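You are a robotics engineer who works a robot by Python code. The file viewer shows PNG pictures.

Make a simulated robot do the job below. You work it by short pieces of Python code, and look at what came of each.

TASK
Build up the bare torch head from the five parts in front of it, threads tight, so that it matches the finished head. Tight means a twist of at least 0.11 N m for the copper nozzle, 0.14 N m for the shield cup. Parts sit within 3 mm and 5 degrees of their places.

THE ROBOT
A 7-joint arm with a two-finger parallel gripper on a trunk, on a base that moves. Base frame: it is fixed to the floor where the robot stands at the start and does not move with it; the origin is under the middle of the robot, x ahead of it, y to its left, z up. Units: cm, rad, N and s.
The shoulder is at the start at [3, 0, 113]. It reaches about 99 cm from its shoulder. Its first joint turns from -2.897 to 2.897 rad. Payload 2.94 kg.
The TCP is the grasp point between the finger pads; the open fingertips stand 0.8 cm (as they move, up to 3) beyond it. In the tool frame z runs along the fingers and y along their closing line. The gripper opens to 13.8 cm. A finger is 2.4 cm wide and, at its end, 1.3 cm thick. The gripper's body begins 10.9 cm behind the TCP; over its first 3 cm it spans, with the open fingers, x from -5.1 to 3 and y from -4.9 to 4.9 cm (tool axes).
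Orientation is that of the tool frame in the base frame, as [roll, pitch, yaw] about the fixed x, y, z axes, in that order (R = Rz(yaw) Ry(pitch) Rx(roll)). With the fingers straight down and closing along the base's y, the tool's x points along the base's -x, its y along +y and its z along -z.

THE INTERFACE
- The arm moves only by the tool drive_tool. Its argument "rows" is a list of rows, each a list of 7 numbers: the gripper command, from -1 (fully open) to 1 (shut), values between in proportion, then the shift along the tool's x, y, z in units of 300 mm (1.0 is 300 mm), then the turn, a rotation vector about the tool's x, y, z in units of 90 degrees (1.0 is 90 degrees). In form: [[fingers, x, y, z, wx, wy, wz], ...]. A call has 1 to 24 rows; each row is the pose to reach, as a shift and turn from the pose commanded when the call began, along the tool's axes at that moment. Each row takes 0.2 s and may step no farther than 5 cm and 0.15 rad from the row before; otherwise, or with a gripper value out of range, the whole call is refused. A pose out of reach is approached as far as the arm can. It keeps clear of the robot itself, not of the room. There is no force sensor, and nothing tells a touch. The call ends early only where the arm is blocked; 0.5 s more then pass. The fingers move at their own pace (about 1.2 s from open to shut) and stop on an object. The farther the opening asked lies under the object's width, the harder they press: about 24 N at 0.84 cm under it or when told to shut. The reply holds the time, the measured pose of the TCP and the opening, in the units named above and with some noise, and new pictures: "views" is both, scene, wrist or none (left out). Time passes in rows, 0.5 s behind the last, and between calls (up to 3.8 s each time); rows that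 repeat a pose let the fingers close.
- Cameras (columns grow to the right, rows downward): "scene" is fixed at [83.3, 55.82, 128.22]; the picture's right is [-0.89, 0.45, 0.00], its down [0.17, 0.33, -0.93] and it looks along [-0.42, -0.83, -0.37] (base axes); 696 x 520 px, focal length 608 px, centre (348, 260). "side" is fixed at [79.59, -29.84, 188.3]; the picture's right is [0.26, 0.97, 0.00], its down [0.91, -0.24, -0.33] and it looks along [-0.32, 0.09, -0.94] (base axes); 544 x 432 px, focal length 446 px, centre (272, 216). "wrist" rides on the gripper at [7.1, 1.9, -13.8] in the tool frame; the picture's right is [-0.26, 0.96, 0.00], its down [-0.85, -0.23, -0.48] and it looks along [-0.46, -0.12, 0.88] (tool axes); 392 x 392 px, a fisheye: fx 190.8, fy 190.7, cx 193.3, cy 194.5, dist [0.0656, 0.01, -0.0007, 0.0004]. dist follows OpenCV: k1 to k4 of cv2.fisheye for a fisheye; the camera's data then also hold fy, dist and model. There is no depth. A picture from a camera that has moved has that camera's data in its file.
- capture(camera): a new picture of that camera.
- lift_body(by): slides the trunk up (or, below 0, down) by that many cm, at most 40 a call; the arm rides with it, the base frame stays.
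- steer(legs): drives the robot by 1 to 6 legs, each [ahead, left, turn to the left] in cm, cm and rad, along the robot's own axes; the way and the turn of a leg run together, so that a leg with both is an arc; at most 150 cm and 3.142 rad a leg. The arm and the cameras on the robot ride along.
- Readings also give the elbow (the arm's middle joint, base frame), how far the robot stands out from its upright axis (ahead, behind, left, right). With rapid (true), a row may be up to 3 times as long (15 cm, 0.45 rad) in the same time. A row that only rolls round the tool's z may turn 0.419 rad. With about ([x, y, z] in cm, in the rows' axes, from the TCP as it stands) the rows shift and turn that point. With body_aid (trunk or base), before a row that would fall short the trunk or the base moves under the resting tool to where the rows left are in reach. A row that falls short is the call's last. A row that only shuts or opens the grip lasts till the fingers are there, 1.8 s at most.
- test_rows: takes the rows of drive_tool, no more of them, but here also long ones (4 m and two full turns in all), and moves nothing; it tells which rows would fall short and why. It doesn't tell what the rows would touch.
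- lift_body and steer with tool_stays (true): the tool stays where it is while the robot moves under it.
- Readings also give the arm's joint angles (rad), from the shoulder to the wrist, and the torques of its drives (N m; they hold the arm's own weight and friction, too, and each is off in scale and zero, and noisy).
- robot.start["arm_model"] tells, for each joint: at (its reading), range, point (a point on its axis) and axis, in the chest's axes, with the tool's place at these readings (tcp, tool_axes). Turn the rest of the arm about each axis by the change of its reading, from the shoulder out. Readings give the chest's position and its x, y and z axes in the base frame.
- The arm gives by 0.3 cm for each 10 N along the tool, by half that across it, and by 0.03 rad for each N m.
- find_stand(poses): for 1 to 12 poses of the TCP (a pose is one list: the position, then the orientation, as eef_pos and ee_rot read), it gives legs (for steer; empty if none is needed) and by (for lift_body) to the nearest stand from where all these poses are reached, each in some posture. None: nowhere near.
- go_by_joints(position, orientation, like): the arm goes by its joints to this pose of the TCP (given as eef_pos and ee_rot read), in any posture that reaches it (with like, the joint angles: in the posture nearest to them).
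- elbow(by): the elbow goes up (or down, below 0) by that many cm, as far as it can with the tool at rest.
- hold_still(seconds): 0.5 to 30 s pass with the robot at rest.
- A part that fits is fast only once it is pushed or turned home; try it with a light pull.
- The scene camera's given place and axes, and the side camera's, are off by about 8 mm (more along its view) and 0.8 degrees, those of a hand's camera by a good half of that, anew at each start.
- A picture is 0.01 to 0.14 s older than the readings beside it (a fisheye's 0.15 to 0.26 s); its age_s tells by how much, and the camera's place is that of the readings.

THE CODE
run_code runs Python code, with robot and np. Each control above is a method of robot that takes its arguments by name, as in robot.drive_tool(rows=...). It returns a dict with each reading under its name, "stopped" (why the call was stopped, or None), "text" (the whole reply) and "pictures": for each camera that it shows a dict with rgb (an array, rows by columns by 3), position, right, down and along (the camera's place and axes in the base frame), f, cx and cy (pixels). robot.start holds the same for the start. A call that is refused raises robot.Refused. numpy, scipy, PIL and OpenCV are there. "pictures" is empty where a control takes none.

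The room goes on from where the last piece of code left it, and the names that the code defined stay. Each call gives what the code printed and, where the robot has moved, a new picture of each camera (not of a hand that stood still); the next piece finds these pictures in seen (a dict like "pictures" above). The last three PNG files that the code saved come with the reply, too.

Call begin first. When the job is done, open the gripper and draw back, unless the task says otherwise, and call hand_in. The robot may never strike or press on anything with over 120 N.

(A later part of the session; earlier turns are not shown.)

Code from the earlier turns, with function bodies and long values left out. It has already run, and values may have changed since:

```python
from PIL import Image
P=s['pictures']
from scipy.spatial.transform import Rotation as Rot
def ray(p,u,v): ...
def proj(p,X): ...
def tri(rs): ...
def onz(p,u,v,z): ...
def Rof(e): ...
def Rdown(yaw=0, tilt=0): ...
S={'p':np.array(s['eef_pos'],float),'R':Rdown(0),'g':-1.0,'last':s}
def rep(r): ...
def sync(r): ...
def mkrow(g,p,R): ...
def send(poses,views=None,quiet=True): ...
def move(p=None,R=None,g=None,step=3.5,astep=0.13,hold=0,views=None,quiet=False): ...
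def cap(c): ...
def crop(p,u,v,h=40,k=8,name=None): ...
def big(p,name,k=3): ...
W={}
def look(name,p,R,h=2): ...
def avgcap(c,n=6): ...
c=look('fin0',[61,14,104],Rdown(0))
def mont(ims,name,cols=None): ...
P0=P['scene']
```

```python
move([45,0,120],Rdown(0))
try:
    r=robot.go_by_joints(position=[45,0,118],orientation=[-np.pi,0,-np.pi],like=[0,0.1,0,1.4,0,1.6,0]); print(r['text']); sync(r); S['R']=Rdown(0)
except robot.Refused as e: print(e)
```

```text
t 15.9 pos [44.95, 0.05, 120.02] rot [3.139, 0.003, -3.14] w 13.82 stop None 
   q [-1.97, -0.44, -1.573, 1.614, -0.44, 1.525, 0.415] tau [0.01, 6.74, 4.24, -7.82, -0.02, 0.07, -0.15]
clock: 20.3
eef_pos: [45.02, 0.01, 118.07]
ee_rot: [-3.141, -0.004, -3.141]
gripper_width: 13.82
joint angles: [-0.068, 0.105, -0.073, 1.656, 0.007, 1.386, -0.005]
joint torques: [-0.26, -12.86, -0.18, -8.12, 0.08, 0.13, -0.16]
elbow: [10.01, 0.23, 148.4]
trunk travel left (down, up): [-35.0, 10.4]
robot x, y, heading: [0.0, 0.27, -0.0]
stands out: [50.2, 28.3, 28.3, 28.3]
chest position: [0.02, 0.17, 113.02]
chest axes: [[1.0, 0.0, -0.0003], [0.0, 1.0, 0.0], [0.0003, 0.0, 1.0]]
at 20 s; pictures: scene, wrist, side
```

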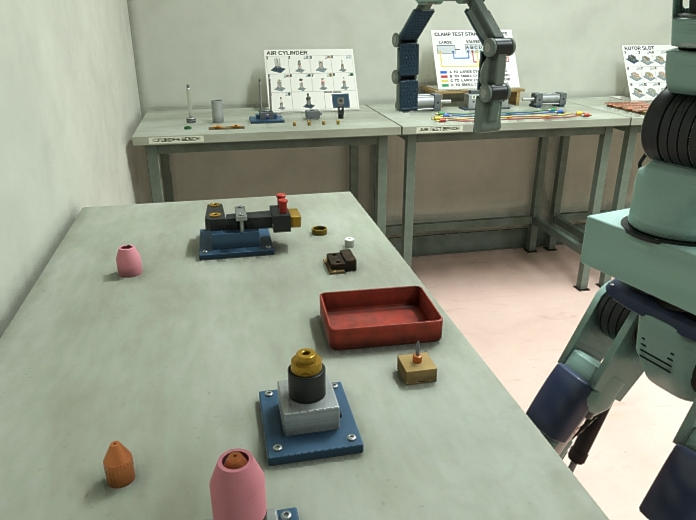

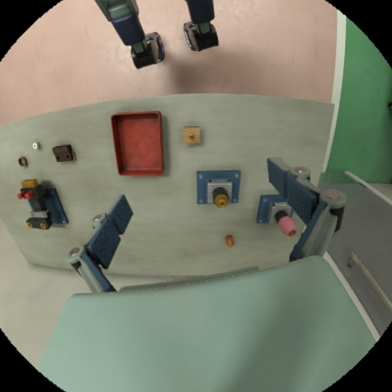

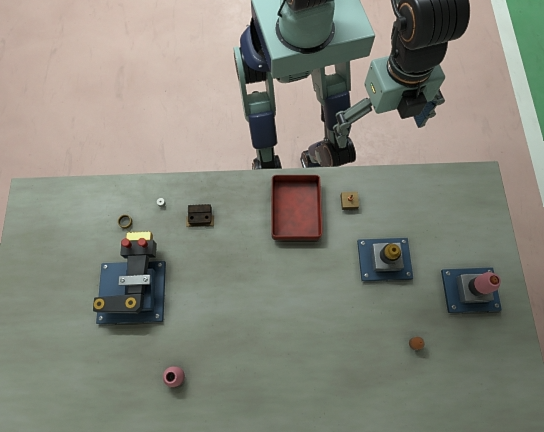

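```python
move([60,15,108],Rdown(1.5),quiet=True)
c=look('fin1',[67.1,22,102],Rdown(3.0)); big(c,'a.png')
```

```text
t 26.2 pos [66.94, 21.96, 101.86] rot [3.138, -0.001, -0.141] w 13.82 stop None 
   q [-0.176, 1.052, 0.497, 0.646, -0.431, 1.508, -2.531] tau [0.25, -24.74, 2.34, -7.67, 0.05, -0.09, -0.11]
at 26 s; pictures: scene, wrist, side, a.png
```

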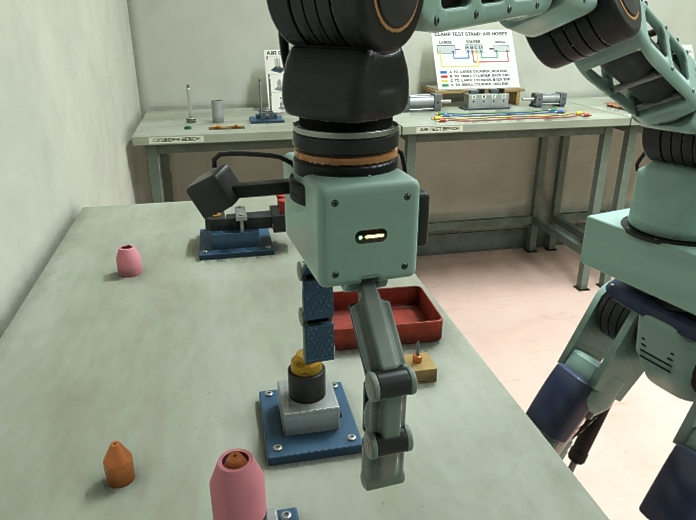

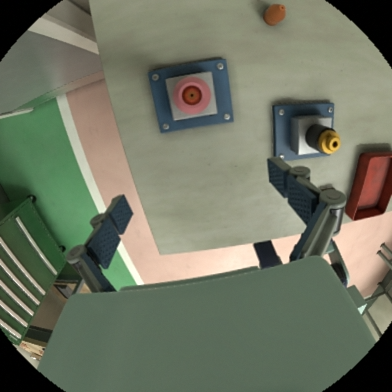

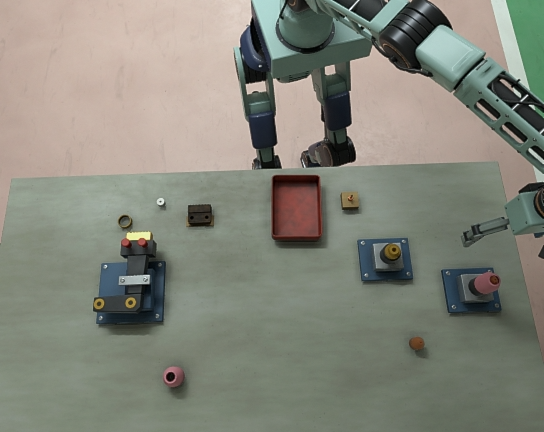

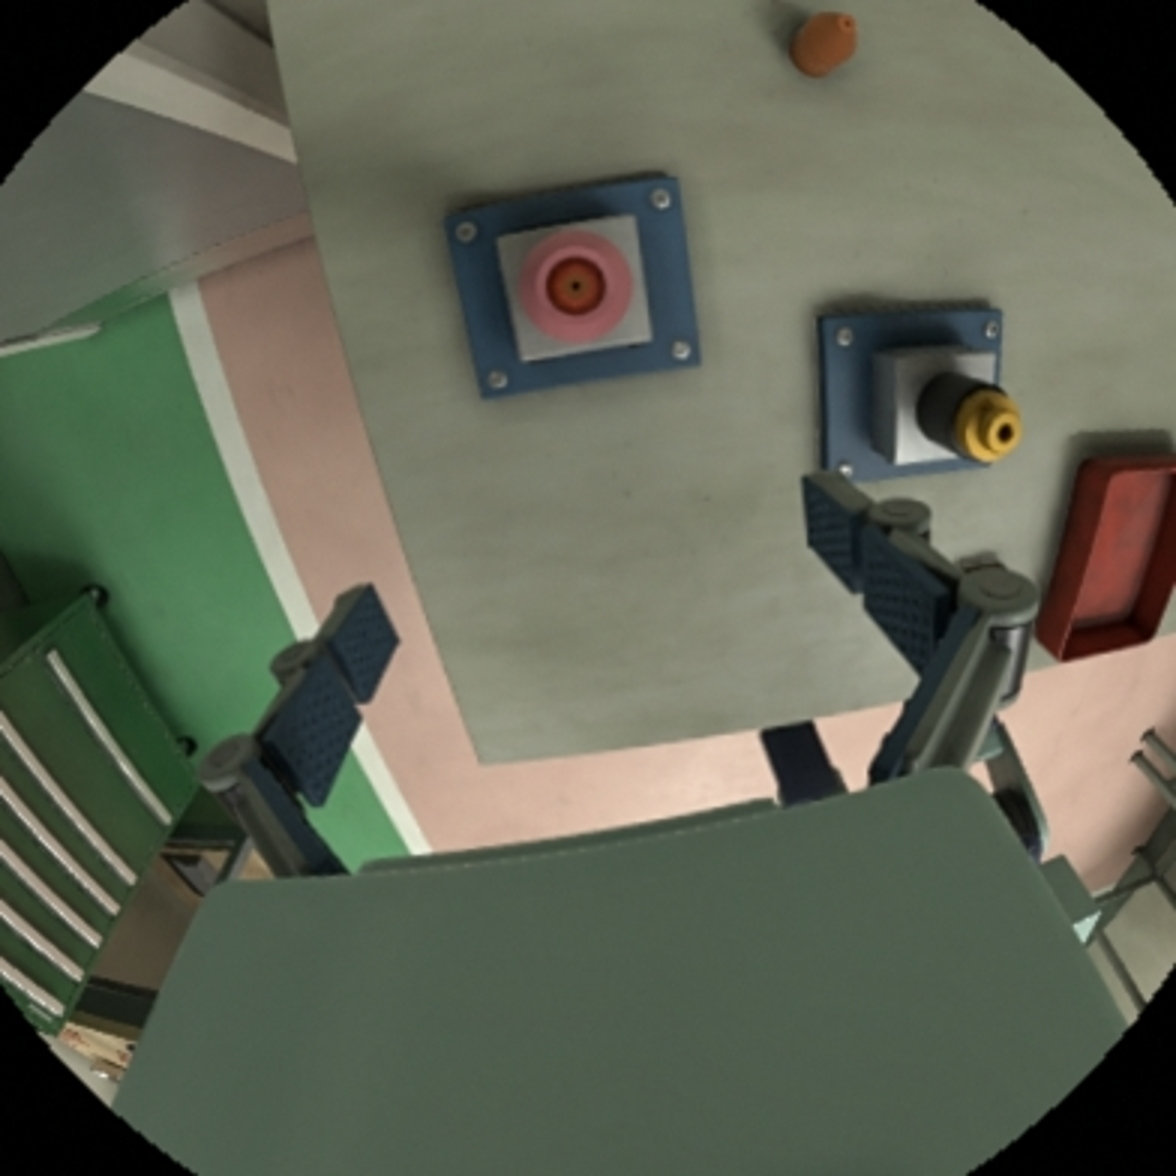

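```python
c=look('fin2',[67.2,22,91.5],Rdown(3.0)); a=avgcap('wrist',4)
c=look('fin3',[65.5,22,91.5],Rdown(3.0)); b=avgcap('wrist',4)
c=look('fin4',[60,24,91.5],Rdown(3.0)); d=avgcap('wrist',4)
ims=[]
for q in (a,b,d):
    u,v=proj(q,[73.9,19.1,96.5])[0]; ims.append(crop(q,u,v,60,5))
mont(ims,'a.png')
```

```text
t 27.5 pos [67.07, 21.78, 91.54] rot [3.138, -0.001, -0.143] w 13.82 stop None 
   q [-0.15, 1.127, 0.475, 0.808, -0.449, 1.283, -2.496] tau [0.42, -24.76, 3.07, -7.38, -0.03, -0.1, -0.13]
t 28.2 pos [65.46, 21.9, 91.6] rot [3.14, -0.003, -0.143] w 13.82 stop None 
   q [-0.131, 1.065, 0.478, 0.941, -0.447, 1.222, -2.461] tau [-0.11, -23.7, 3.48, -7.82, 0.07, 0.06, -0.2]
t 29.3 pos [59.79, 24.03, 91.67] rot [3.14, -0.003, -0.143] w 13.82 stop None 
   q [-0.133, 0.929, 0.487, 1.222, -0.44, 1.094, -2.346] tau [0.18, -21.54, 3.53, -7.57, 0.06, 0.06, -0.22]
at 29 s; pictures: scene, wrist, side, a.png
```

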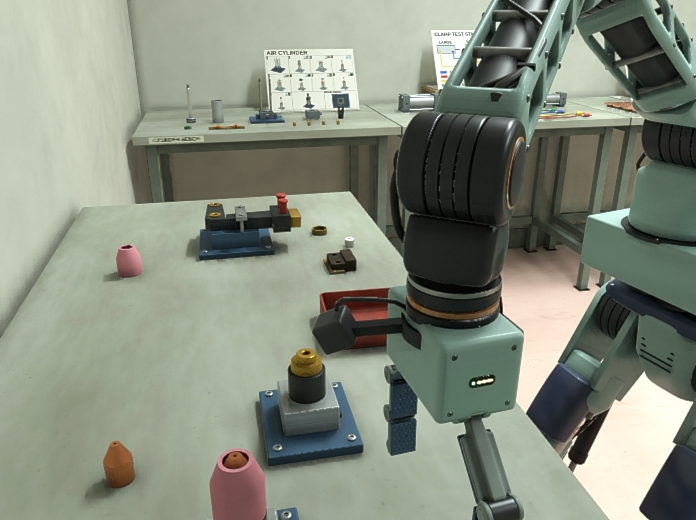

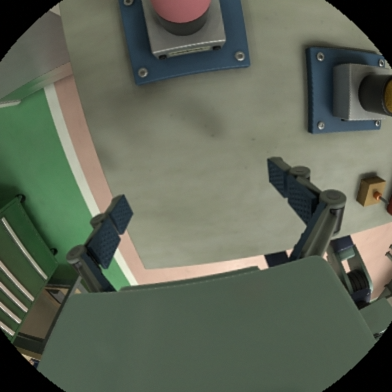

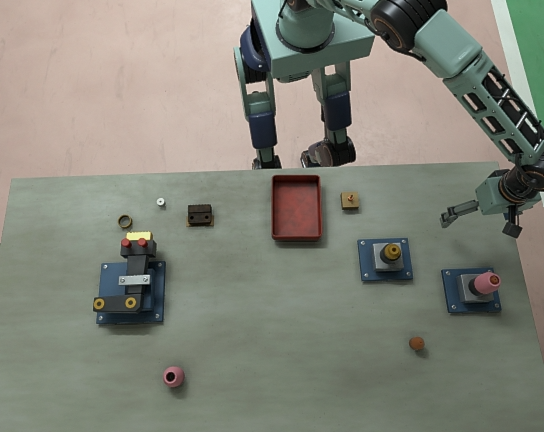

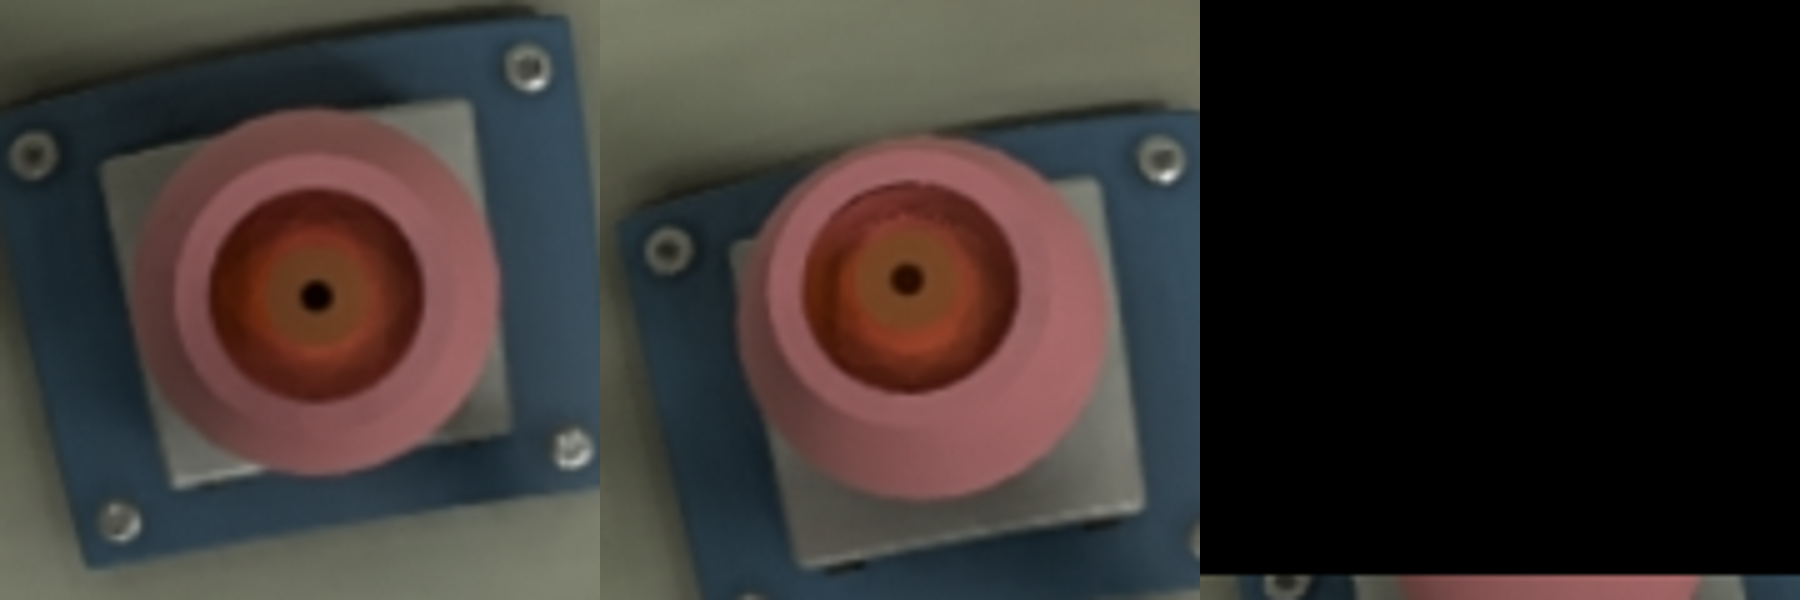

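```python
def look(name,p,R,h=3,n=2,g=None):
    r=move(p,R,g=g,hold=h,quiet=True); c=avgcap('wrist',n); c['eef']=np.array(r['eef_pos']);c['rot']=r['ee_rot'];c['w']=r['gripper_width'];c['q']=r['joint angles'];W[name]=c; return c
move([58,20,103],quiet=True)
H0=np.array([61.5,2.3])
for i,yaw in enumerate([2.8,2.0,1.0,0,-1.0,-2.0,-2.7]):
    c=look('cal%d'%i,[*H0,100],Rdown(yaw)); print(c['eef'],c['rot'],c['q'])
mont([Image.fromarray(W['cal%d'%i]['rgb'].astype(np.uint8)) for i in range(7)],'a.png',4)
```

```text
[61.43  2.39 99.99] [-3.14, 0.0, -0.338] [0.255, 0.73, 0.482, 1.325, -0.339, 1.168, -2.55]
[ 61.41   2.4  100.01] [-3.139, 0.0, -1.144] [0.154, 0.7, 0.311, 1.326, -0.218, 1.145, -1.819]
[61.57  2.36 99.93] [-3.138, 0.001, -2.141] [0.023, 0.684, 0.101, 1.323, -0.07, 1.134, -0.916]
[61.54  2.25 99.85] [3.141, 0.004, 3.138] [-0.106, 0.682, -0.11, 1.33, 0.077, 1.131, -0.009]
[61.5   2.27 99.88] [3.141, 0.001, 2.142] [-0.236, 0.7, -0.318, 1.328, 0.222, 1.147, 0.895]
[61.54  2.29 99.87] [-3.141, 0.0, 1.142] [-0.358, 0.738, -0.525, 1.325, 0.374, 1.175, 1.805]
[61.58  2.25 99.89] [-3.141, 0.0, 0.439] [-0.435, 0.773, -0.667, 1.325, 0.482, 1.203, 2.438]
at 46 s; pictures: scene, wrist, side, a.png
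```

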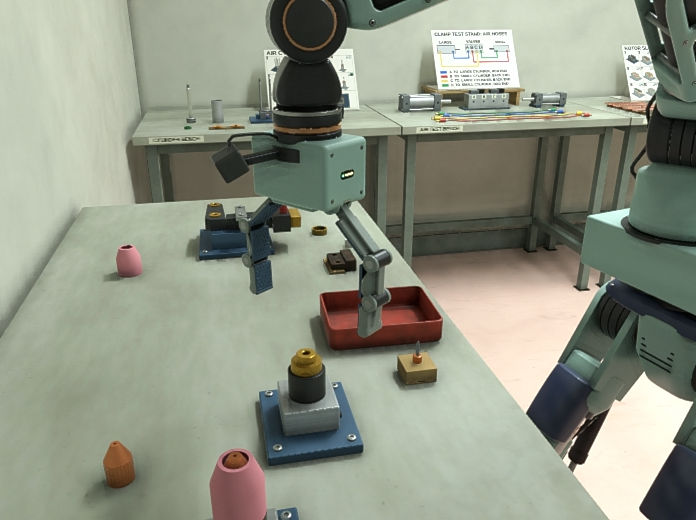

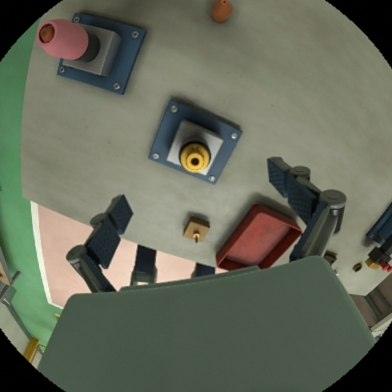

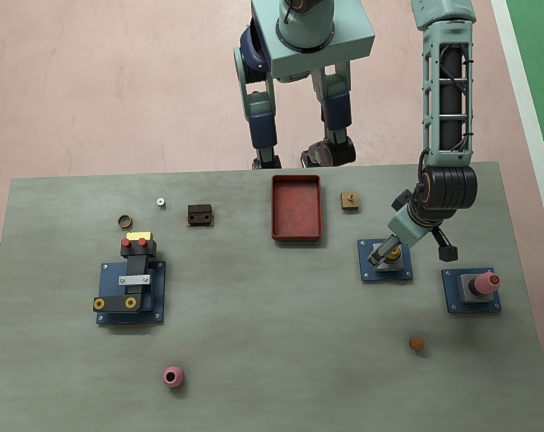

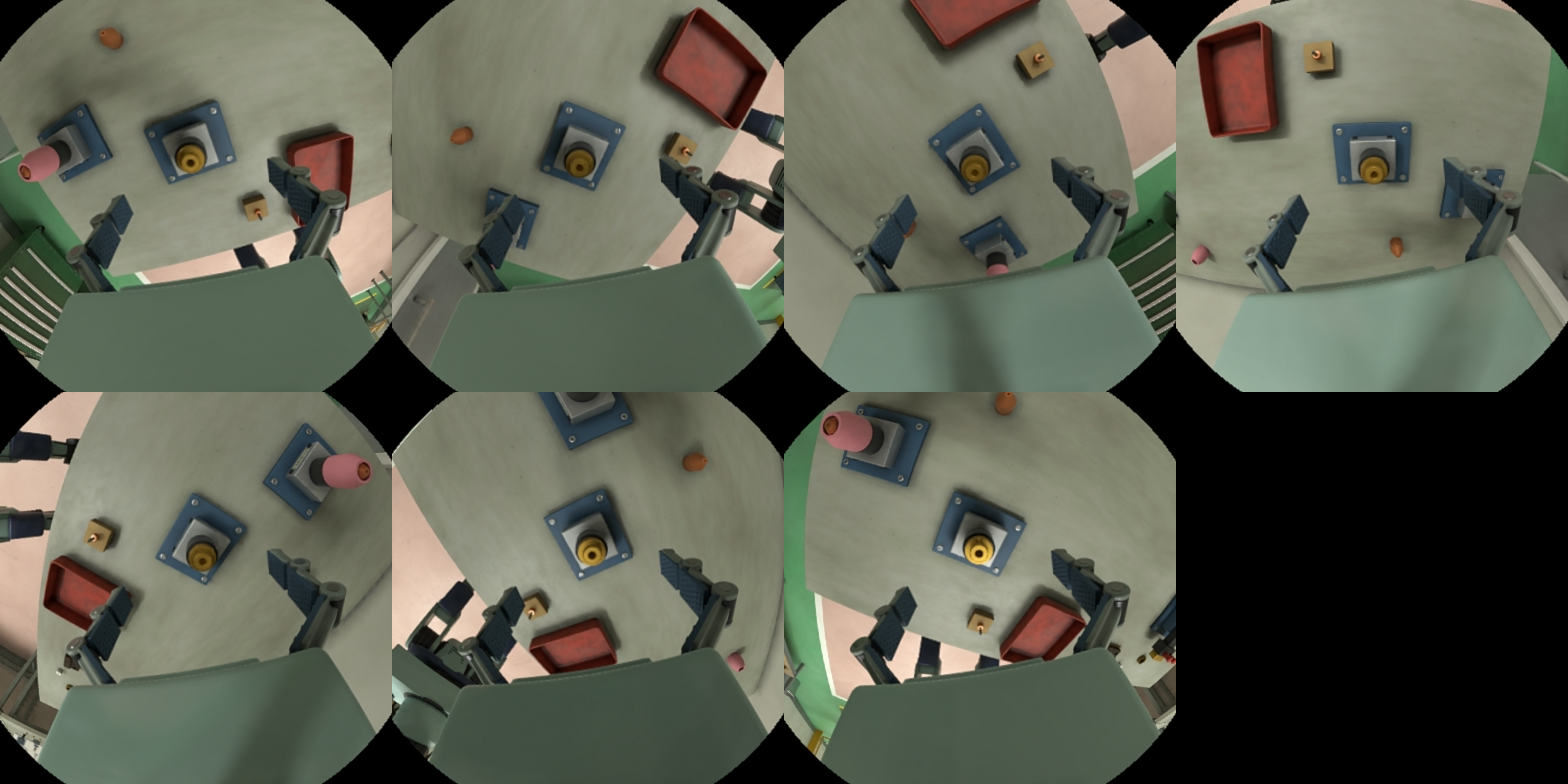

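```python
def Rt(yaw,ty=0,tx=0): return Rdown(yaw)@Rot.from_euler('yx',[ty,tx]).as_matrix()
move([61.5,2.3,102],Rdown(-1.3),quiet=True)
c=look('cal7',[60,2.3,101],Rt(0,-0.5));print(c['eef'],c['rot'],c['q'],c['position'])
c=look('cal8',[58,2.3,101],Rt(0,0.35));print(c['eef'],c['rot'],c['q'],c['position'])
c=look('cal9',[61.5,2.3,104],Rt(0,0,0.45));print(c['eef'],c['rot'],c['q'],c['position'])
c=look('cal10',[61.5,2.3,104],Rt(0,0,-0.45));print(c['eef'],c['rot'],c['q'],c['position'])
move([67.5,0.5,101],Rdown(0),quiet=True)
c=look('cal11',[68.3,0.5,90.5],Rdown(0),n=4);print(c['eef'],c['rot'],c['q'],c['position'])
c=look('cal12',[61.5,2.3,90.5],Rdown(0),n=4);print(c['eef'],c['rot'],c['q'],c['position'])
mont([Image.fromarray(W['cal%d'%i]['rgb'].astype(np.uint8)) for i in range(7,13)],'a.png',3)
mont([crop(W[k],*proj(W[k],[61.5,2.3,93.5])[0],50,8) for k in('cal11','cal12')],'b.png')
```

```text
[ 60.02   2.28 100.89] [-3.138, 0.5, -3.14] [-0.136, 0.353, -0.098, 1.946, 0.019, 0.342, 0.035] [ 47.2    4.06 109.7 ]
[ 58.11   2.51 100.83] [-3.142, -0.347, -3.141] [-0.066, 0.88, -0.063, 0.984, 0.054, 1.627, 0.012] [ 56.22   4.35 116.3 ]
[ 61.45   2.28 104.02] [-2.689, -0.003, -3.142] [-0.372, 0.728, -0.234, 1.218, -0.297, 1.311, 0.279] [ 54.43  10.01 115.49]
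[ 61.36   2.25 103.93] [2.695, 0.002, -3.14] [0.218, 0.688, 0.094, 1.276, 0.401, 1.271, -0.283] [ 54.42  -1.93 117.21]
[68.24  0.63 90.45] [3.136, 0.002, -3.138] [-0.042, 1.002, -0.073, 1.011, 0.075, 1.129, -0.033] [ 61.23   2.43 104.27]
[61.45  2.1  90.48] [-3.141, -0.002, -3.137] [-0.087, 0.803, -0.077, 1.398, 0.066, 0.946, -0.007] [ 54.52   4.05 104.4 ]
at 61 s; pictures: scene, wrist, side, a.png, b.png
```

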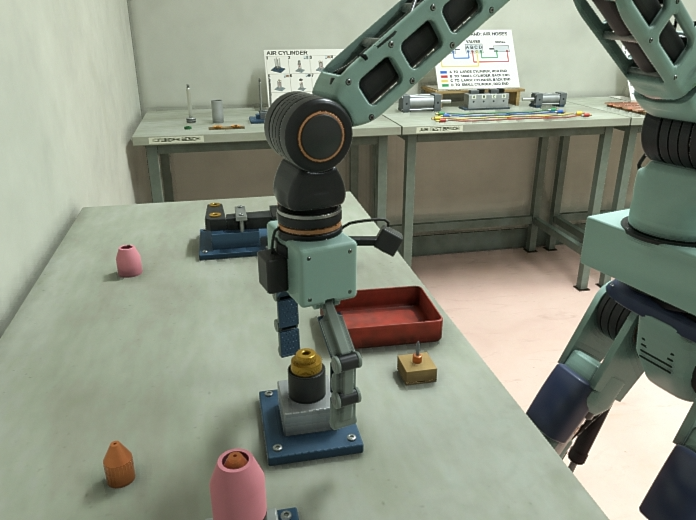

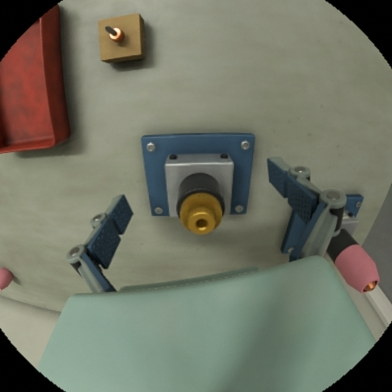

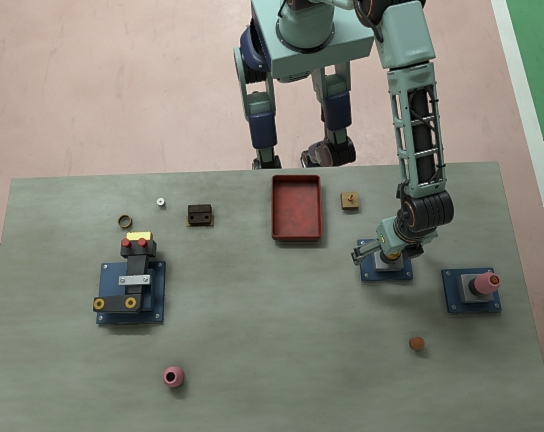

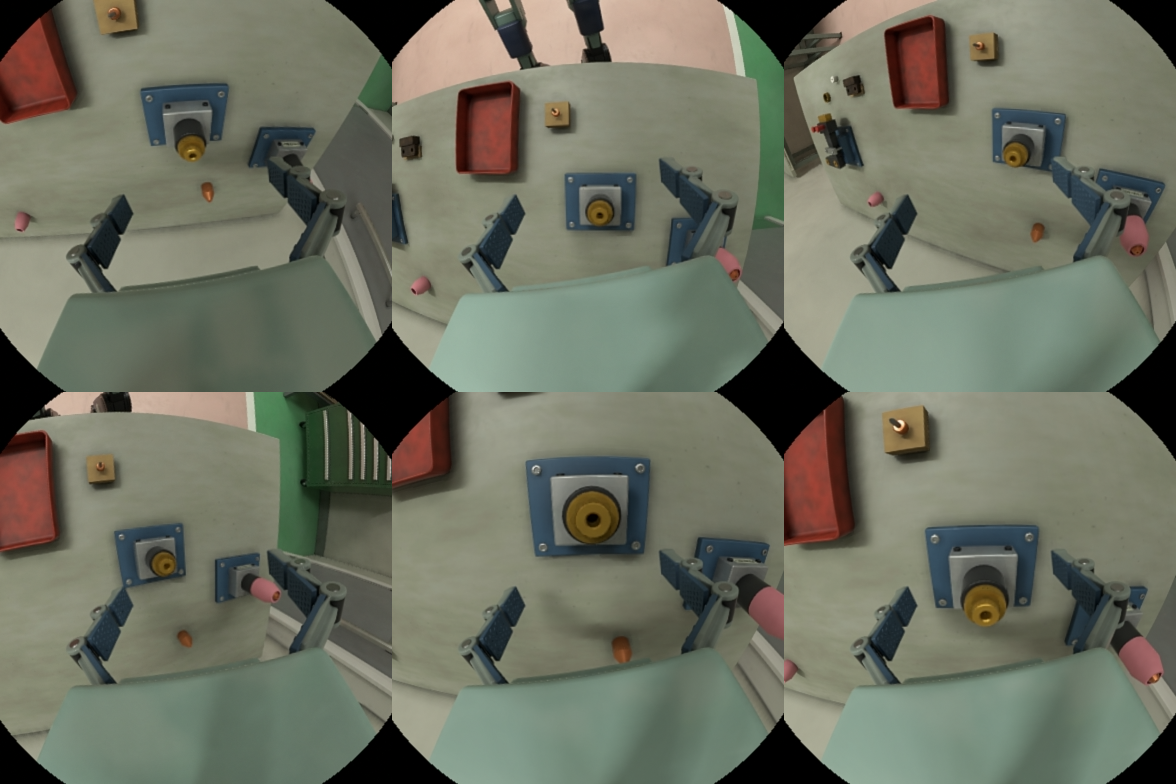

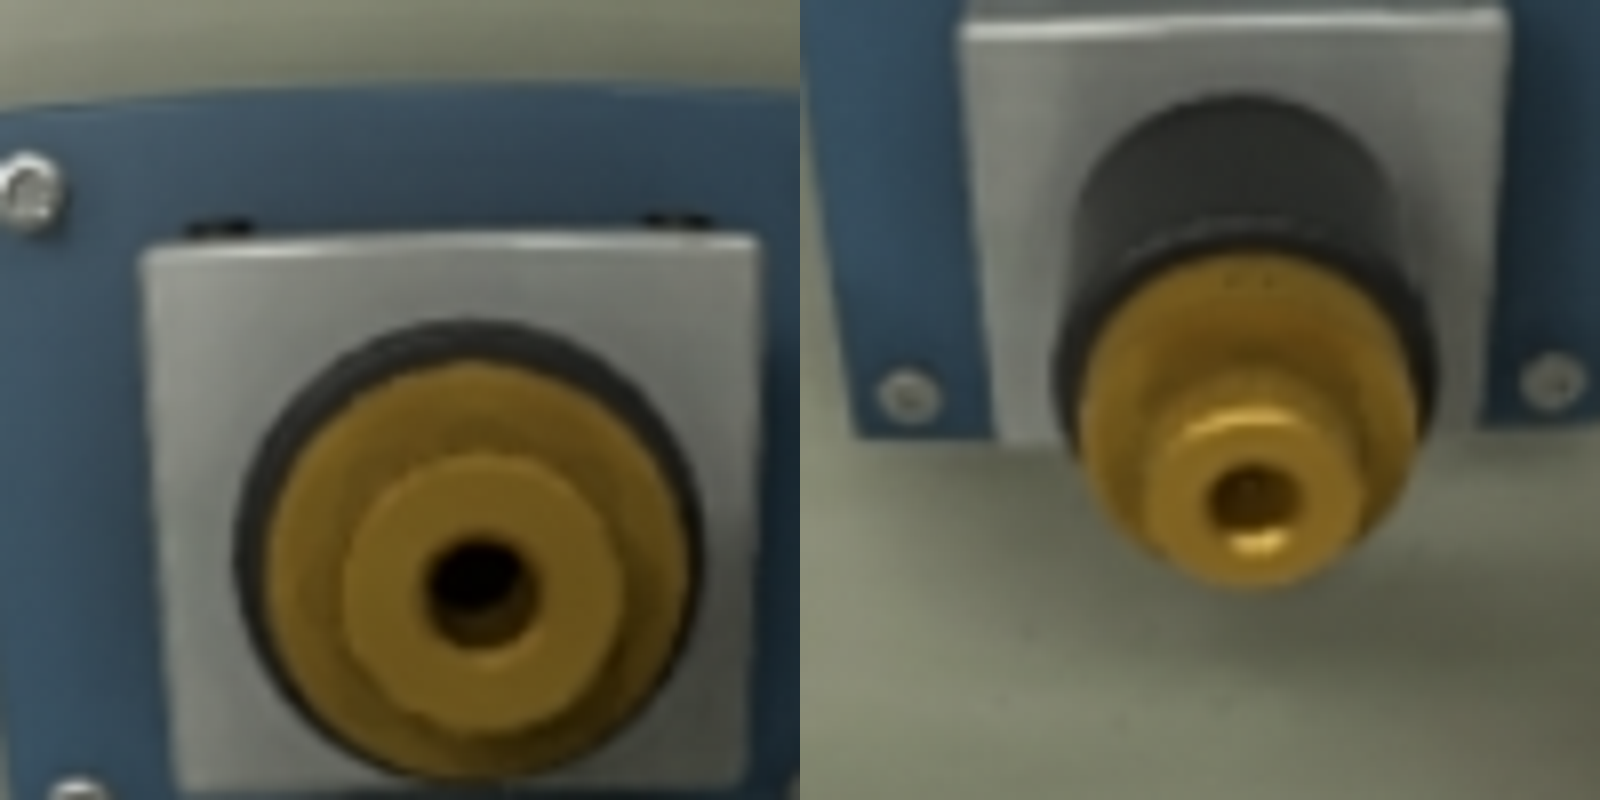

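```python
from scipy import ndimage as ndi
from scipy.optimize import least_squares
def blobs(p):
    im=ndi.gaussian_filter(p['rgb'].astype(float),(0.4,0.4,0))
    ratio=(im[...,0]+2)/(im[...,2]+2)
    nb=ratio>0.72
    lab,n=ndi.label(nb)
    out=[]
    for i,sl in enumerate(ndi.find_objects(lab)):
        m=lab==i+1; a=m.sum()
        if 4<=a<=150:
            m2=ndi.binary_dilation(m,iterations=1)
            w=np.clip((ratio-0.6)/0.3,0,1)*m2
            yy,xx=np.nonzero(m2); ww=w[yy,xx]
            if im[m].mean()>55: out.append((np.sum(xx*ww)/ww.sum(),np.sum(yy*ww)/ww.sum(),a))
    return np.array(out)
c=W['cal3']
scr0=[onz(c,*uv,86.3) for uv in [(163,131.5),(228,129.5),(166.5,179),(226,177.5)]]
c=W['fin1']
scr0+=[onz(c,*uv,86.3) for uv in [(155,77),(220,66),(165.5,126.5),(227,116.5)]]
scr0=np.array(scr0);print(scr0)
keys=['cal%d'%i for i in range(13)]+['el1','hd1','fin0','fin1','fin2','fin3','fin4']
BL={k:blobs(W[k]) for k in keys}
def fix(p,d):
    q=dict(p);Rc=np.stack([p['right'],p['down'],p['along']],1)
    U,_,Vt=np.linalg.svd(Rc);Rc=U@Vt
    q['position']=np.array(p['position'])+Rc@d[:3]
    Rn=Rc@Rot.from_rotvec(d[3:6]).as_matrix();q['right'],q['down'],q['along']=Rn.T
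    return q
d=np.zeros(6);X=scr0.copy()
for it,th in enumerate([9,5,2.5,1.5]):
    obs=[]
    for k in keys:
        uv=proj(fix(W[k],d),X)
        for j in range(8):
            if len(BL[k])==0: continue
            e=np.linalg.norm(BL[k][:,:2]-uv[j],axis=1);i=e.argmin()
            if e[i]<th: obs.append((k,j,BL[k][i,:2]))
    def res(x):
        cams={k:fix(W[k],x[:6]) for k in keys};XX=x[6:].reshape(-1,3)
        return np.concatenate([proj(cams[k],XX[j])[0]-uv for k,j,uv in obs])
    o=least_squares(res,np.r_[d,X.ravel()],loss='soft_l1',f_scale=0.5)
    d=o.x[:6];X=o.x[6:].reshape(-1,3);print(len(obs),np.sqrt(np.mean(o.fun**2)),d)
print(X)
cov=np.linalg.inv(o.jac.T@o.jac)*np.mean(o.fun**2);print(np.sqrt(np.diag(cov))[:9])
rr=o.fun.reshape(-1,2)
for k in keys:
    m=[i for i,ob in enumerate(obs) if ob[0]==k]
    print(k,len(m),rr[m].mean(0).round(2) if m else None,rr[m].std(0).round(2) if m else None)
dW=d.copy();SCR=X.copy()
```

```text
[[57.64970681 -1.21456847 86.3       ]
 [59.82448058  7.79075957 86.3       ]
 [64.86144027 -3.10108712 86.3       ]
 [67.10603345  5.97723175 86.3       ]
 [79.03271732 22.71839175 86.3       ]
 [76.7431825  13.58687274 86.3       ]
 [71.70092459 24.49461518 86.3       ]
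 [69.44443303 15.34794677 86.3       ]]
58 0.46050164045945535 [-3.41177605e-01  8.32553389e-02 -1.52115246e+00 -7.55473757e-03
  8.71978047e-03  1.21630478e-03]
60 0.46030194604790897 [-0.34715429  0.08760733 -1.52292842 -0.00725697  0.0087785   0.001571  ]
60 0.4603019337285234 [-0.34715376  0.08760697 -1.52292818 -0.00725698  0.00877848  0.00157099]
60 0.4603019369969535 [-0.34715433  0.08760706 -1.52292807 -0.00725697  0.0087785   0.001571  ]
[[57.46842018 -1.53241566 86.44157639]
 [59.73840989  8.01429786 86.51040153]
 [65.00792529 -3.28818452 86.57459188]
 [67.3753732   6.2095766  86.43444388]
 [79.81852591 22.93046705 85.63226369]
 [77.30460171 13.29066596 86.44900098]
 [72.0309659  24.63821961 86.31095375]
 [69.70177793 15.09790225 86.4635167 ]]
[0.06545393 0.08168363 0.07563074 0.00228115 0.00201254 0.00199184
 0.042353   0.04283932 0.12338091]
cal0 4 [ 0.02 -0.24] [0.14 0.14]
cal1 2 [-0.43 -0.13] [0.22 0.06]
cal2 3 [0.77 0.17] [0.18 0.25]
cal3 2 [-0.03  0.97] [0.21 0.1 ]
cal4 2 [-0.04  0.39] [0.01 0.04]
cal5 3 [-0.44 -0.1 ] [0.14 0.02]
cal6 3 [-0.11  0.39] [0.1  0.04]
cal7 3 [ 1.06 -0.22] [0.1  0.14]
cal8 3 [-0.58  0.31] [0.11 0.25]
cal9 2 [-0.66  0.41] [0.13 0.02]
cal10 2 [-0.37 -0.35] [0.18 0.02]
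cal11 5 [-0.1   0.16] [0.18 0.12]
cal12 2 [ 0.13 -0.27] [0.06 0.1 ]
el1 2 [ 0.36 -0.3 ] [0.24 0.22]
hd1 2 [ 0.06 -0.3 ] [0.   0.09]
fin0 2 [ 0.46 -0.31] [0.11 0.01]
fin1 4 [0.2  0.24] [0.28 0.07]
fin2 5 [-0.32 -1.  ] [0.41 0.28]
fin3 5 [0.39 0.34] [0.14 0.2 ]
fin4 4 [-0.23 -0.07] [0.33 0.04]
at 61 s; pictures: none, as the robot has not moved
```

```python
for i in range(5):
    c=cap('wrist');print(c['position'],c['along'],c['right'])
for i in range(4):
    r=robot.hold_still(seconds=0.5);print(r['eef_pos'],r['ee_rot'],r['joint angles'],r['joint torques'],r['chest position'])
from PIL import ImageDraw
ims=[]
for k in ['cal0','cal3','cal7','cal9','cal12','fin0']:
    I=Image.fromarray(W[k]['rgb'].astype(np.uint8)).resize((392*3,392*3),Image.BICUBIC);D=ImageDraw.Draw(I)
    for u,v,a in BL[k]: D.ellipse([(u+.5)*3-9,(v+.5)*3-9,(u+.5)*3+9,(v+.5)*3+9],outline='yellow')
    for u,v in proj(fix(W[k],dW),SCR): D.ellipse([(u+.5)*3-2,(v+.5)*3-2,(u+.5)*3+2,(v+.5)*3+2],fill='red')
    ims.append(I.crop((250,200,950,800)))
mont(ims,'a.png',3)
```

```text
[ 54.52   4.05 104.4 ] [ 0.4601 -0.1248 -0.8791] [ 0.2589  0.9659 -0.0017]
[ 54.52   4.05 104.4 ] [ 0.4601 -0.1248 -0.8791] [ 0.2589  0.9659 -0.0017]
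[ 54.52   4.05 104.4 ] [ 0.4601 -0.1248 -0.8791] [ 0.2589  0.9659 -0.0017]
[ 54.52   4.05 104.4 ] [ 0.4601 -0.1248 -0.8791] [ 0.2589  0.9659 -0.0017]
[ 54.52   4.05 104.4 ] [ 0.4601 -0.1248 -0.8791] [ 0.2589  0.9659 -0.0017]
[61.47, 2.1, 90.47] [-3.141, -0.002, -3.137] [-0.087, 0.803, -0.077, 1.396, 0.066, 0.948, -0.009] [-0.08, -20.81, -0.52, -7.6, 0.04, 0.02, -0.19] [0.04, 0.09, 112.99]
[61.47, 2.1, 90.47] [-3.141, -0.002, -3.137] [-0.087, 0.803, -0.077, 1.396, 0.066, 0.948, -0.009] [0.08, -21.23, -0.66, -7.52, 0.0, 0.01, -0.16] [0.04, 0.09, 112.99]
[61.47, 2.1, 90.47] [-3.141, -0.002, -3.137] [-0.087, 0.803, -0.077, 1.396, 0.066, 0.948, -0.009] [0.08, -21.11, -0.57, -7.52, 0.01, 0.0, -0.17] [0.04, 0.09, 112.99]
[61.47, 2.1, 90.47] [-3.141, -0.002, -3.137] [-0.087, 0.803, -0.077, 1.396, 0.066, 0.948, -0.009] [0.15, -21.09, -0.39, -7.55, 0.02, 0.02, -0.17] [0.04, 0.09, 112.99]
at 63 s; pictures: scene, wrist, side
```

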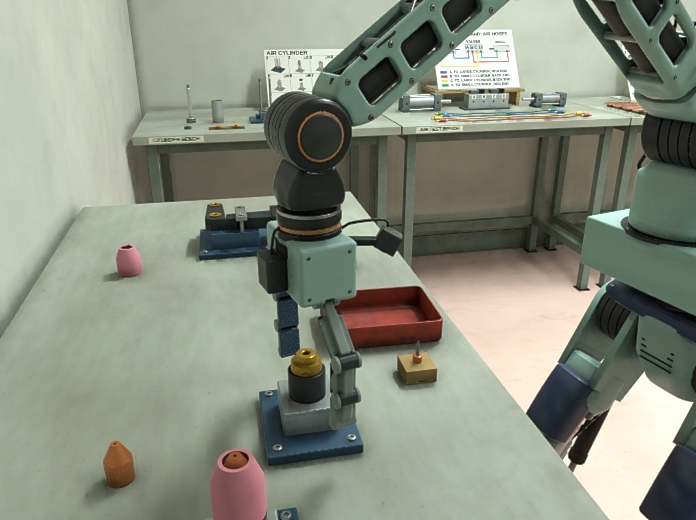

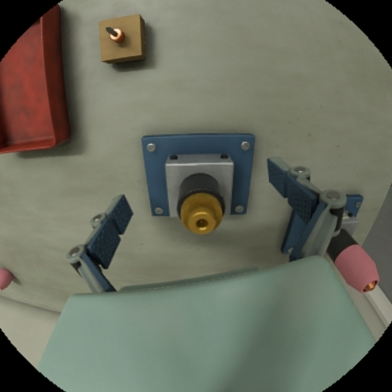

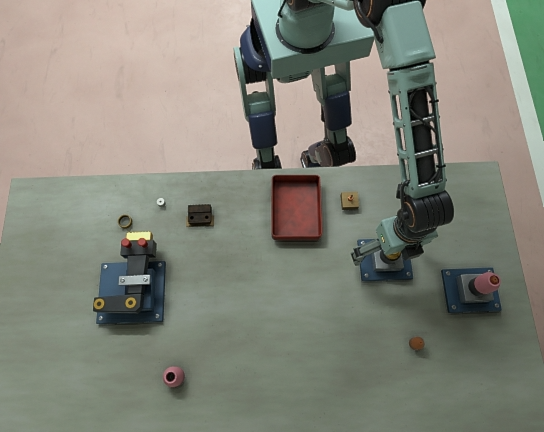

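View /workdir/runs/start0/a.png

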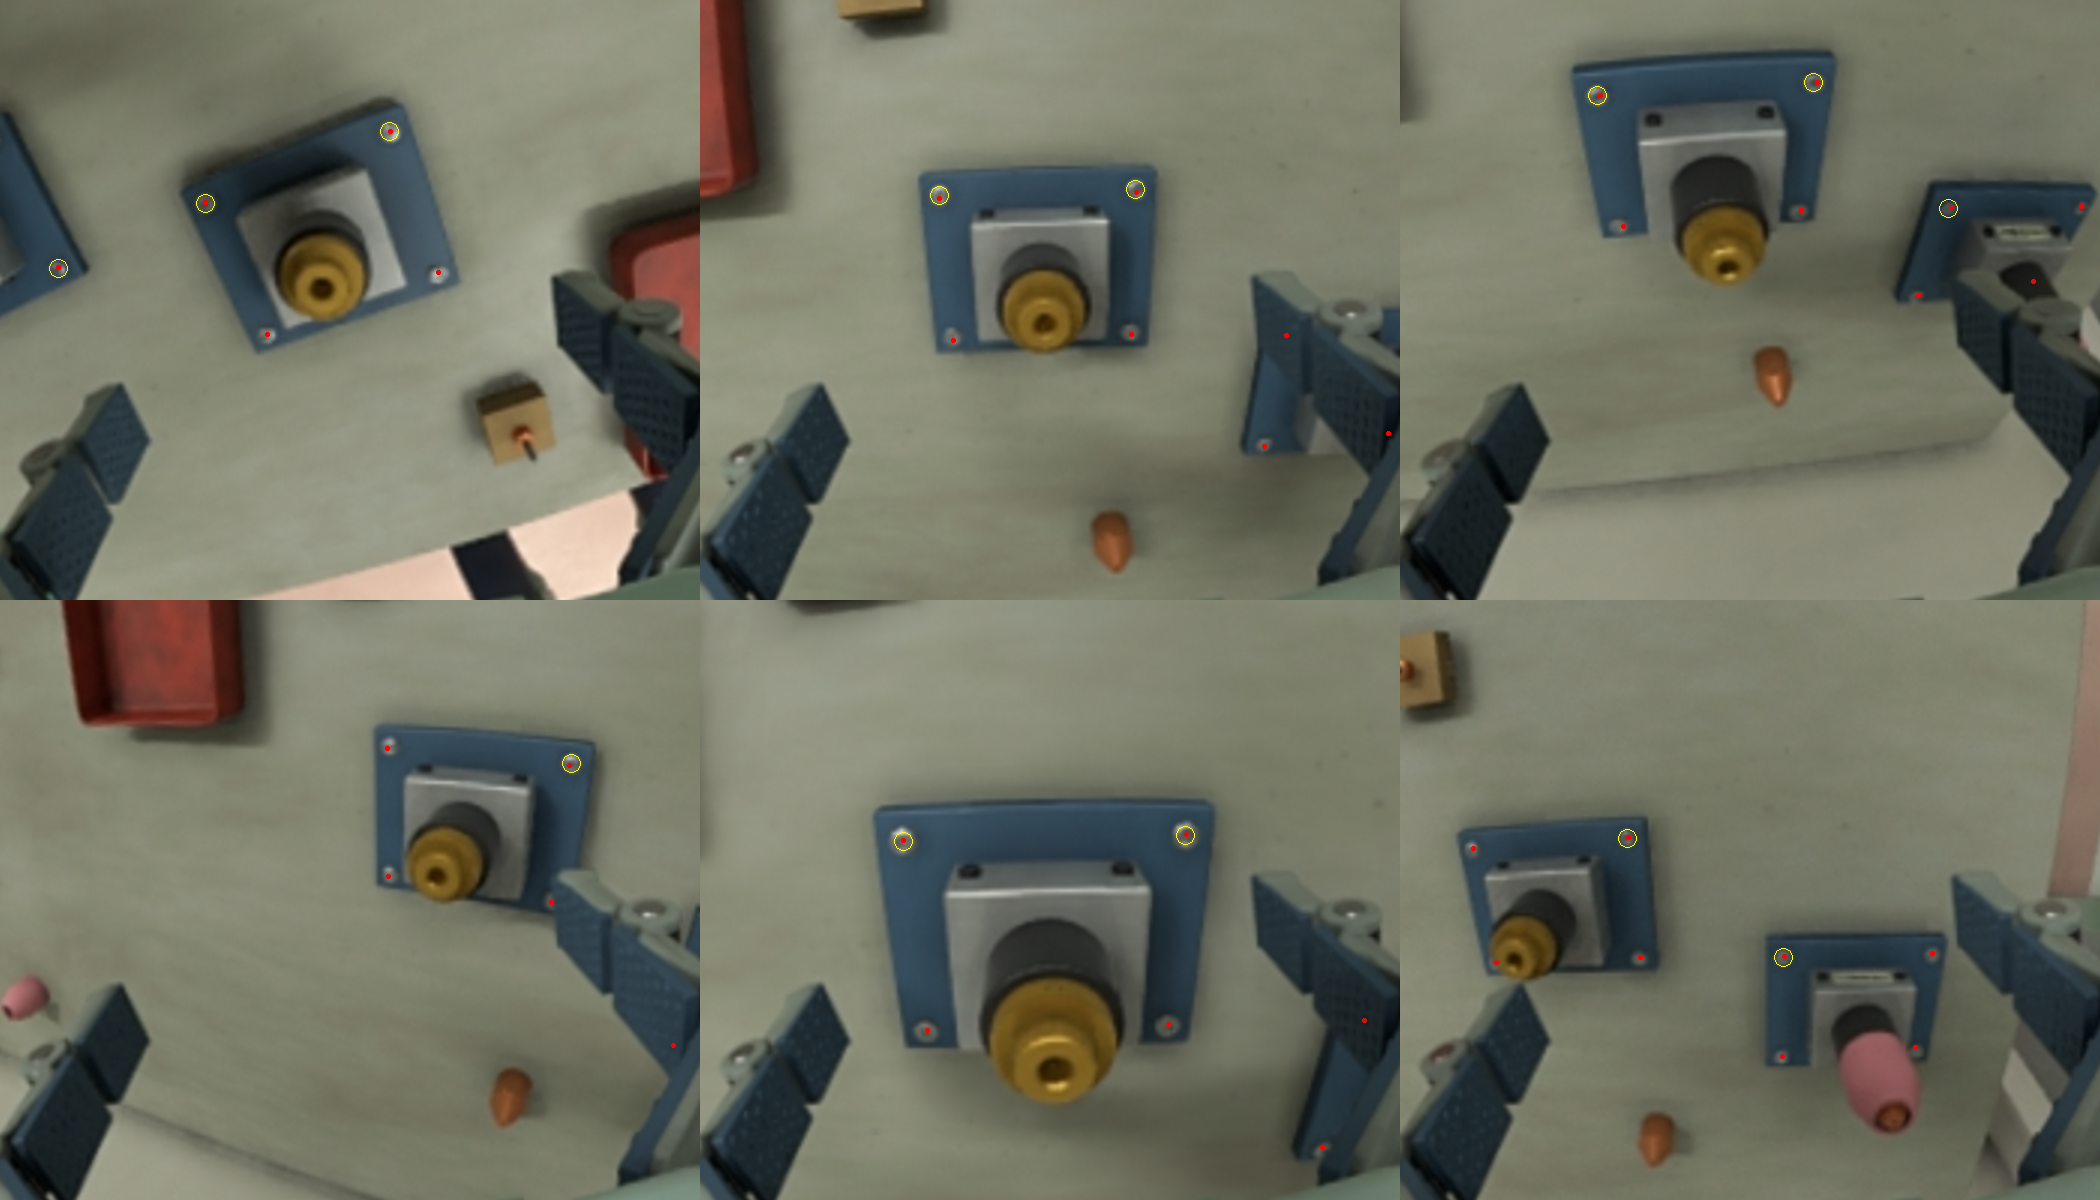

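```python
def screwfit(p,X,uv0=None):
    # matched filter: grey disc on blue annulus, rendered on the plate plane
    im=p['rgb'].astype(float); ratio=np.clip(((im[...,0]+2)/(im[...,2]+2)-0.55)/0.4,0,1)
    an=np.linspace(0,2*np.pi,24,endpoint=False);cs=np.stack([np.cos(an),np.sin(an),0*an],1)
    inn=np.concatenate([X+cs*r for r in (0.22,0.32)]);out=np.concatenate([X+cs*r-[0,0,0.1] for r in (0.55,0.65)])
    c0=proj(p,X)[0];ui=proj(p,inn);uo=proj(p,out)
    if not(5<c0[0]<im.shape[1]-5 and 5<c0[1]<im.shape[0]-5): return None
    def sc(o):
        f=lambda u:ndi.map_coordinates(ratio,[u[:,1]+o[1],u[:,0]+o[0]],order=1,mode='nearest').mean()
        return f(ui)-f(uo)
    o=np.zeros(2) if uv0 is None else np.array(uv0)-c0
    for st in (0.7,0.25,0.08):
        g=[(sc(o+st*np.array([i,j])),i,j) for i in range(-3,4) for j in range(-3,4)]
        b=max(g);o=o+st*np.array(b[1:])
    return c0+o,b[0]
obs=[]
for k in keys:
    q=fix(W[k],dW)
    for j in range(8):
        Xj=SCR[j].copy();Xj[2]=86.45
        f=screwfit(q,Xj)
        if f and f[1]>0.42: obs.append((k,j,f[0]))
print(len(obs))
def solve(obs,X0,d0):
    def res(x):
        cams={k:fix(W[k],x[:6]) for k in keys};XX=np.c_[x[7:].reshape(-1,2),np.full(8,x[6])]
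        return np.concatenate([proj(cams[k],XX[j])[0]-uv for k,j,uv in obs])
    o=least_squares(res,np.r_[d0,86.4,X0[:,:2].ravel()],loss='soft_l1',f_scale=0.5);return o
o=solve(obs,SCR,dW);print(np.sqrt(np.mean(o.fun**2)),o.x[:7]);X=np.c_[o.x[7:].reshape(-1,2),np.full(8,o.x[6])];print(X)
cov=np.linalg.inv(o.jac.T@o.jac)*np.mean(o.fun**2);print(np.sqrt(np.diag(cov))[:9])
rr=o.fun.reshape(-1,2)
for k in keys:
    m=[i for i,ob in enumerate(obs) if ob[0]==k]
    print(k,len(m),rr[m].mean(0).round(2) if m else None,rr[m].std(0).round(2) if m else None)
dW=o.x[:6].copy();SCR=X.copy()
print(SCR[:4].mean(0),SCR[4:].mean(0),[np.linalg.norm(SCR[a]-SCR[b]) for a,b in[(0,1),(2,3),(0,2),(1,3),(4,5),(6,7),(4,6),(5,7)]])
```

```text
96
0.46104127520759364 [-3.12741199e-01 -2.55388859e-02 -1.50448294e+00 -1.07162633e-02
  7.19171594e-03  4.07267524e-03  8.64506120e+01]
[[57.44517364 -1.49305883 86.45061203]
 [59.75897616  8.02693851 86.45061203]
 [64.99803125 -3.31202812 86.45061203]
 [67.31013838  6.14601774 86.45061203]
 [79.59321214 22.73403861 86.45061203]
 [77.26294839 13.23015608 86.45061203]
 [72.01921275 24.59252606 86.45061203]
 [69.71769747 15.07494103 86.45061203]]
[0.04831802 0.05663881 0.05277564 0.00163386 0.0014662  0.0013876
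 0.05916505 0.02787964 0.02994728]
cal0 5 [-0.07 -0.18] [0.2  0.04]
cal1 6 [-0.39 -0.13] [0.13 0.14]
cal2 5 [0.74 0.1 ] [0.13 0.12]
cal3 5 [0.12 0.93] [0.24 0.13]
cal4 6 [-0.02  0.36] [0.12 0.09]
cal5 4 [-0.41  0.07] [0.23 0.16]
cal6 4 [-0.29  0.5 ] [0.28 0.28]
cal7 5 [ 0.96 -0.23] [0.06 0.27]
cal8 5 [-0.29  0.21] [0.11 0.22]
cal9 6 [-0.29  0.17] [0.45 0.14]
cal10 4 [-0.33 -0.48] [0.15 0.12]
cal11 6 [-0.29  0.22] [0.21 0.23]
cal12 5 [ 0.25 -0.3 ] [0.47 0.33]
el1 2 [ 0.77 -0.16] [0.07 0.09]
hd1 5 [ 0.1  -0.45] [0.2  0.15]
fin0 4 [ 0.41 -0.3 ] [0.17 0.07]
fin1 3 [0.22 0.21] [0.12 0.21]
fin2 6 [-0.21 -0.88] [0.35 0.31]
fin3 6 [0.4  0.39] [0.29 0.12]
fin4 4 [-0.16 -0.15] [0.44 0.14]
[62.37807986  2.34196732 86.45061203] [74.64826769 18.90791544 86.45061203] [np.float64(9.797144040841912), np.float64(9.736553341357066), np.float64(7.768803466994894), np.float64(7.781896540598258), np.float64(9.785392796923379), np.float64(9.791904685232488), np.float64(7.7986820907474685), np.float64(7.767499141644514)]
at 63 s; pictures: none, as the robot has not moved
```

```python
move([61.5,2.3,101],quiet=True)
move([50,-1,101],quiet=True)
c=look('el2',[46,-1,91],Rdown(0));print(c['eef'])
c=look('el3',[49,-1.5,89.5],Rdown(0));print(c['eef'])
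mont([crop(W[k],*proj(fix(W[k],dW),[46,-1,88])[0],40,8) for k in('el2','el3')],'a.png')
```

```text
[45.92 -1.04 91.13]
[48.79 -1.54 89.73]
at 68 s; pictures: scene, wrist, side, a.png
```

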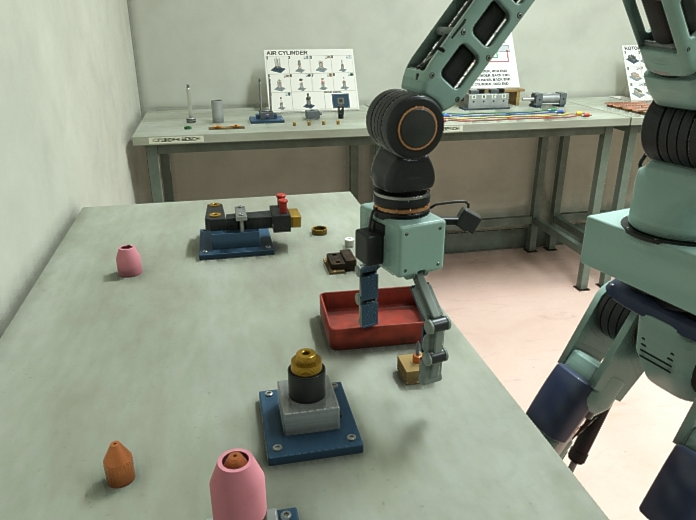

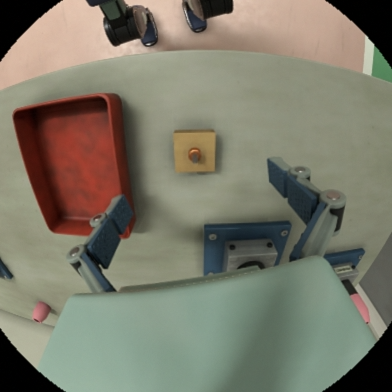

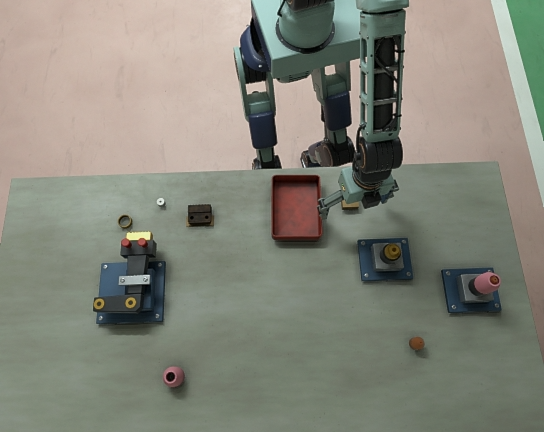

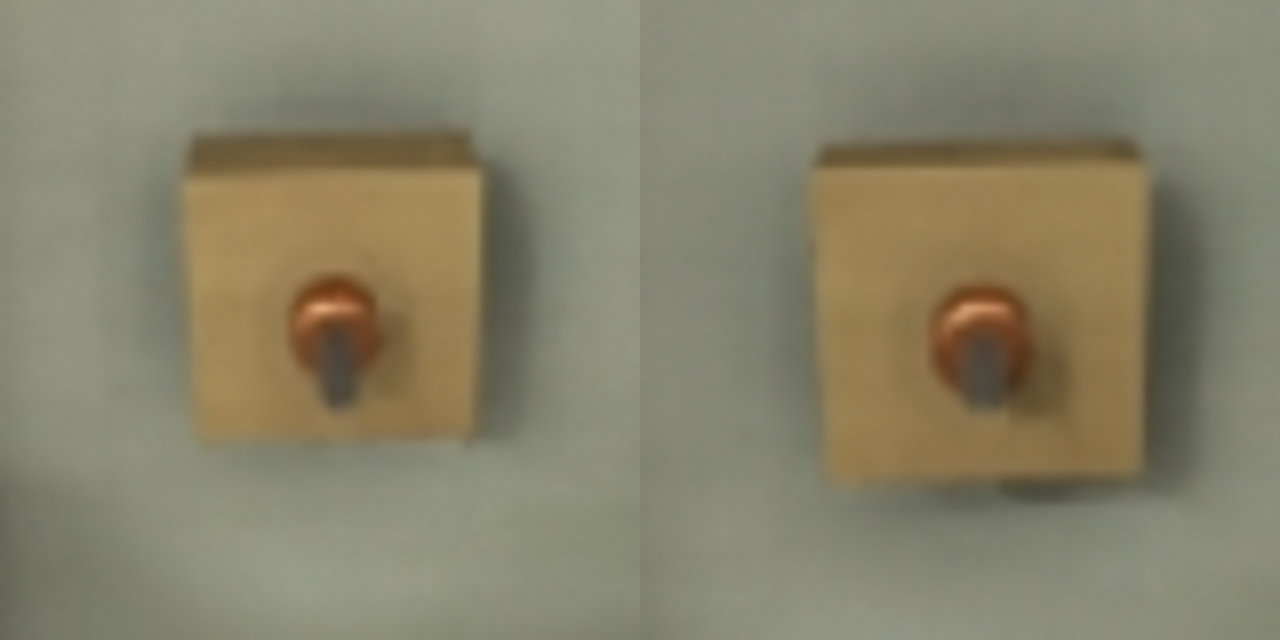

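```python
move([48.8,-1.5,101],quiet=True)
move([34,-48,101],quiet=True)
for k in('rings1','rings2'):
    q=fix(W[k],dW)
print(onz(fix(W['rings1'],dW),213.5,142.3,87.0),onz(fix(W['rings1'],dW),148.7,176.5,86.4))
c=look('wh1',[33.5,-46,92],Rdown(0),h=5);print(c['eef'])
c=look('br1',[33,-55.5,89],Rdown(0),h=5);print(c['eef'])
big(c,'b.png')
```

```text
[ 33.72510007 -45.9153321   87.        ] [ 36.01638102 -55.10574086  86.4       ]
[ 33.21 -46.06  91.78]
[ 32.87 -55.61  88.88]
at 76 s; pictures: scene, wrist, side, b.png
```

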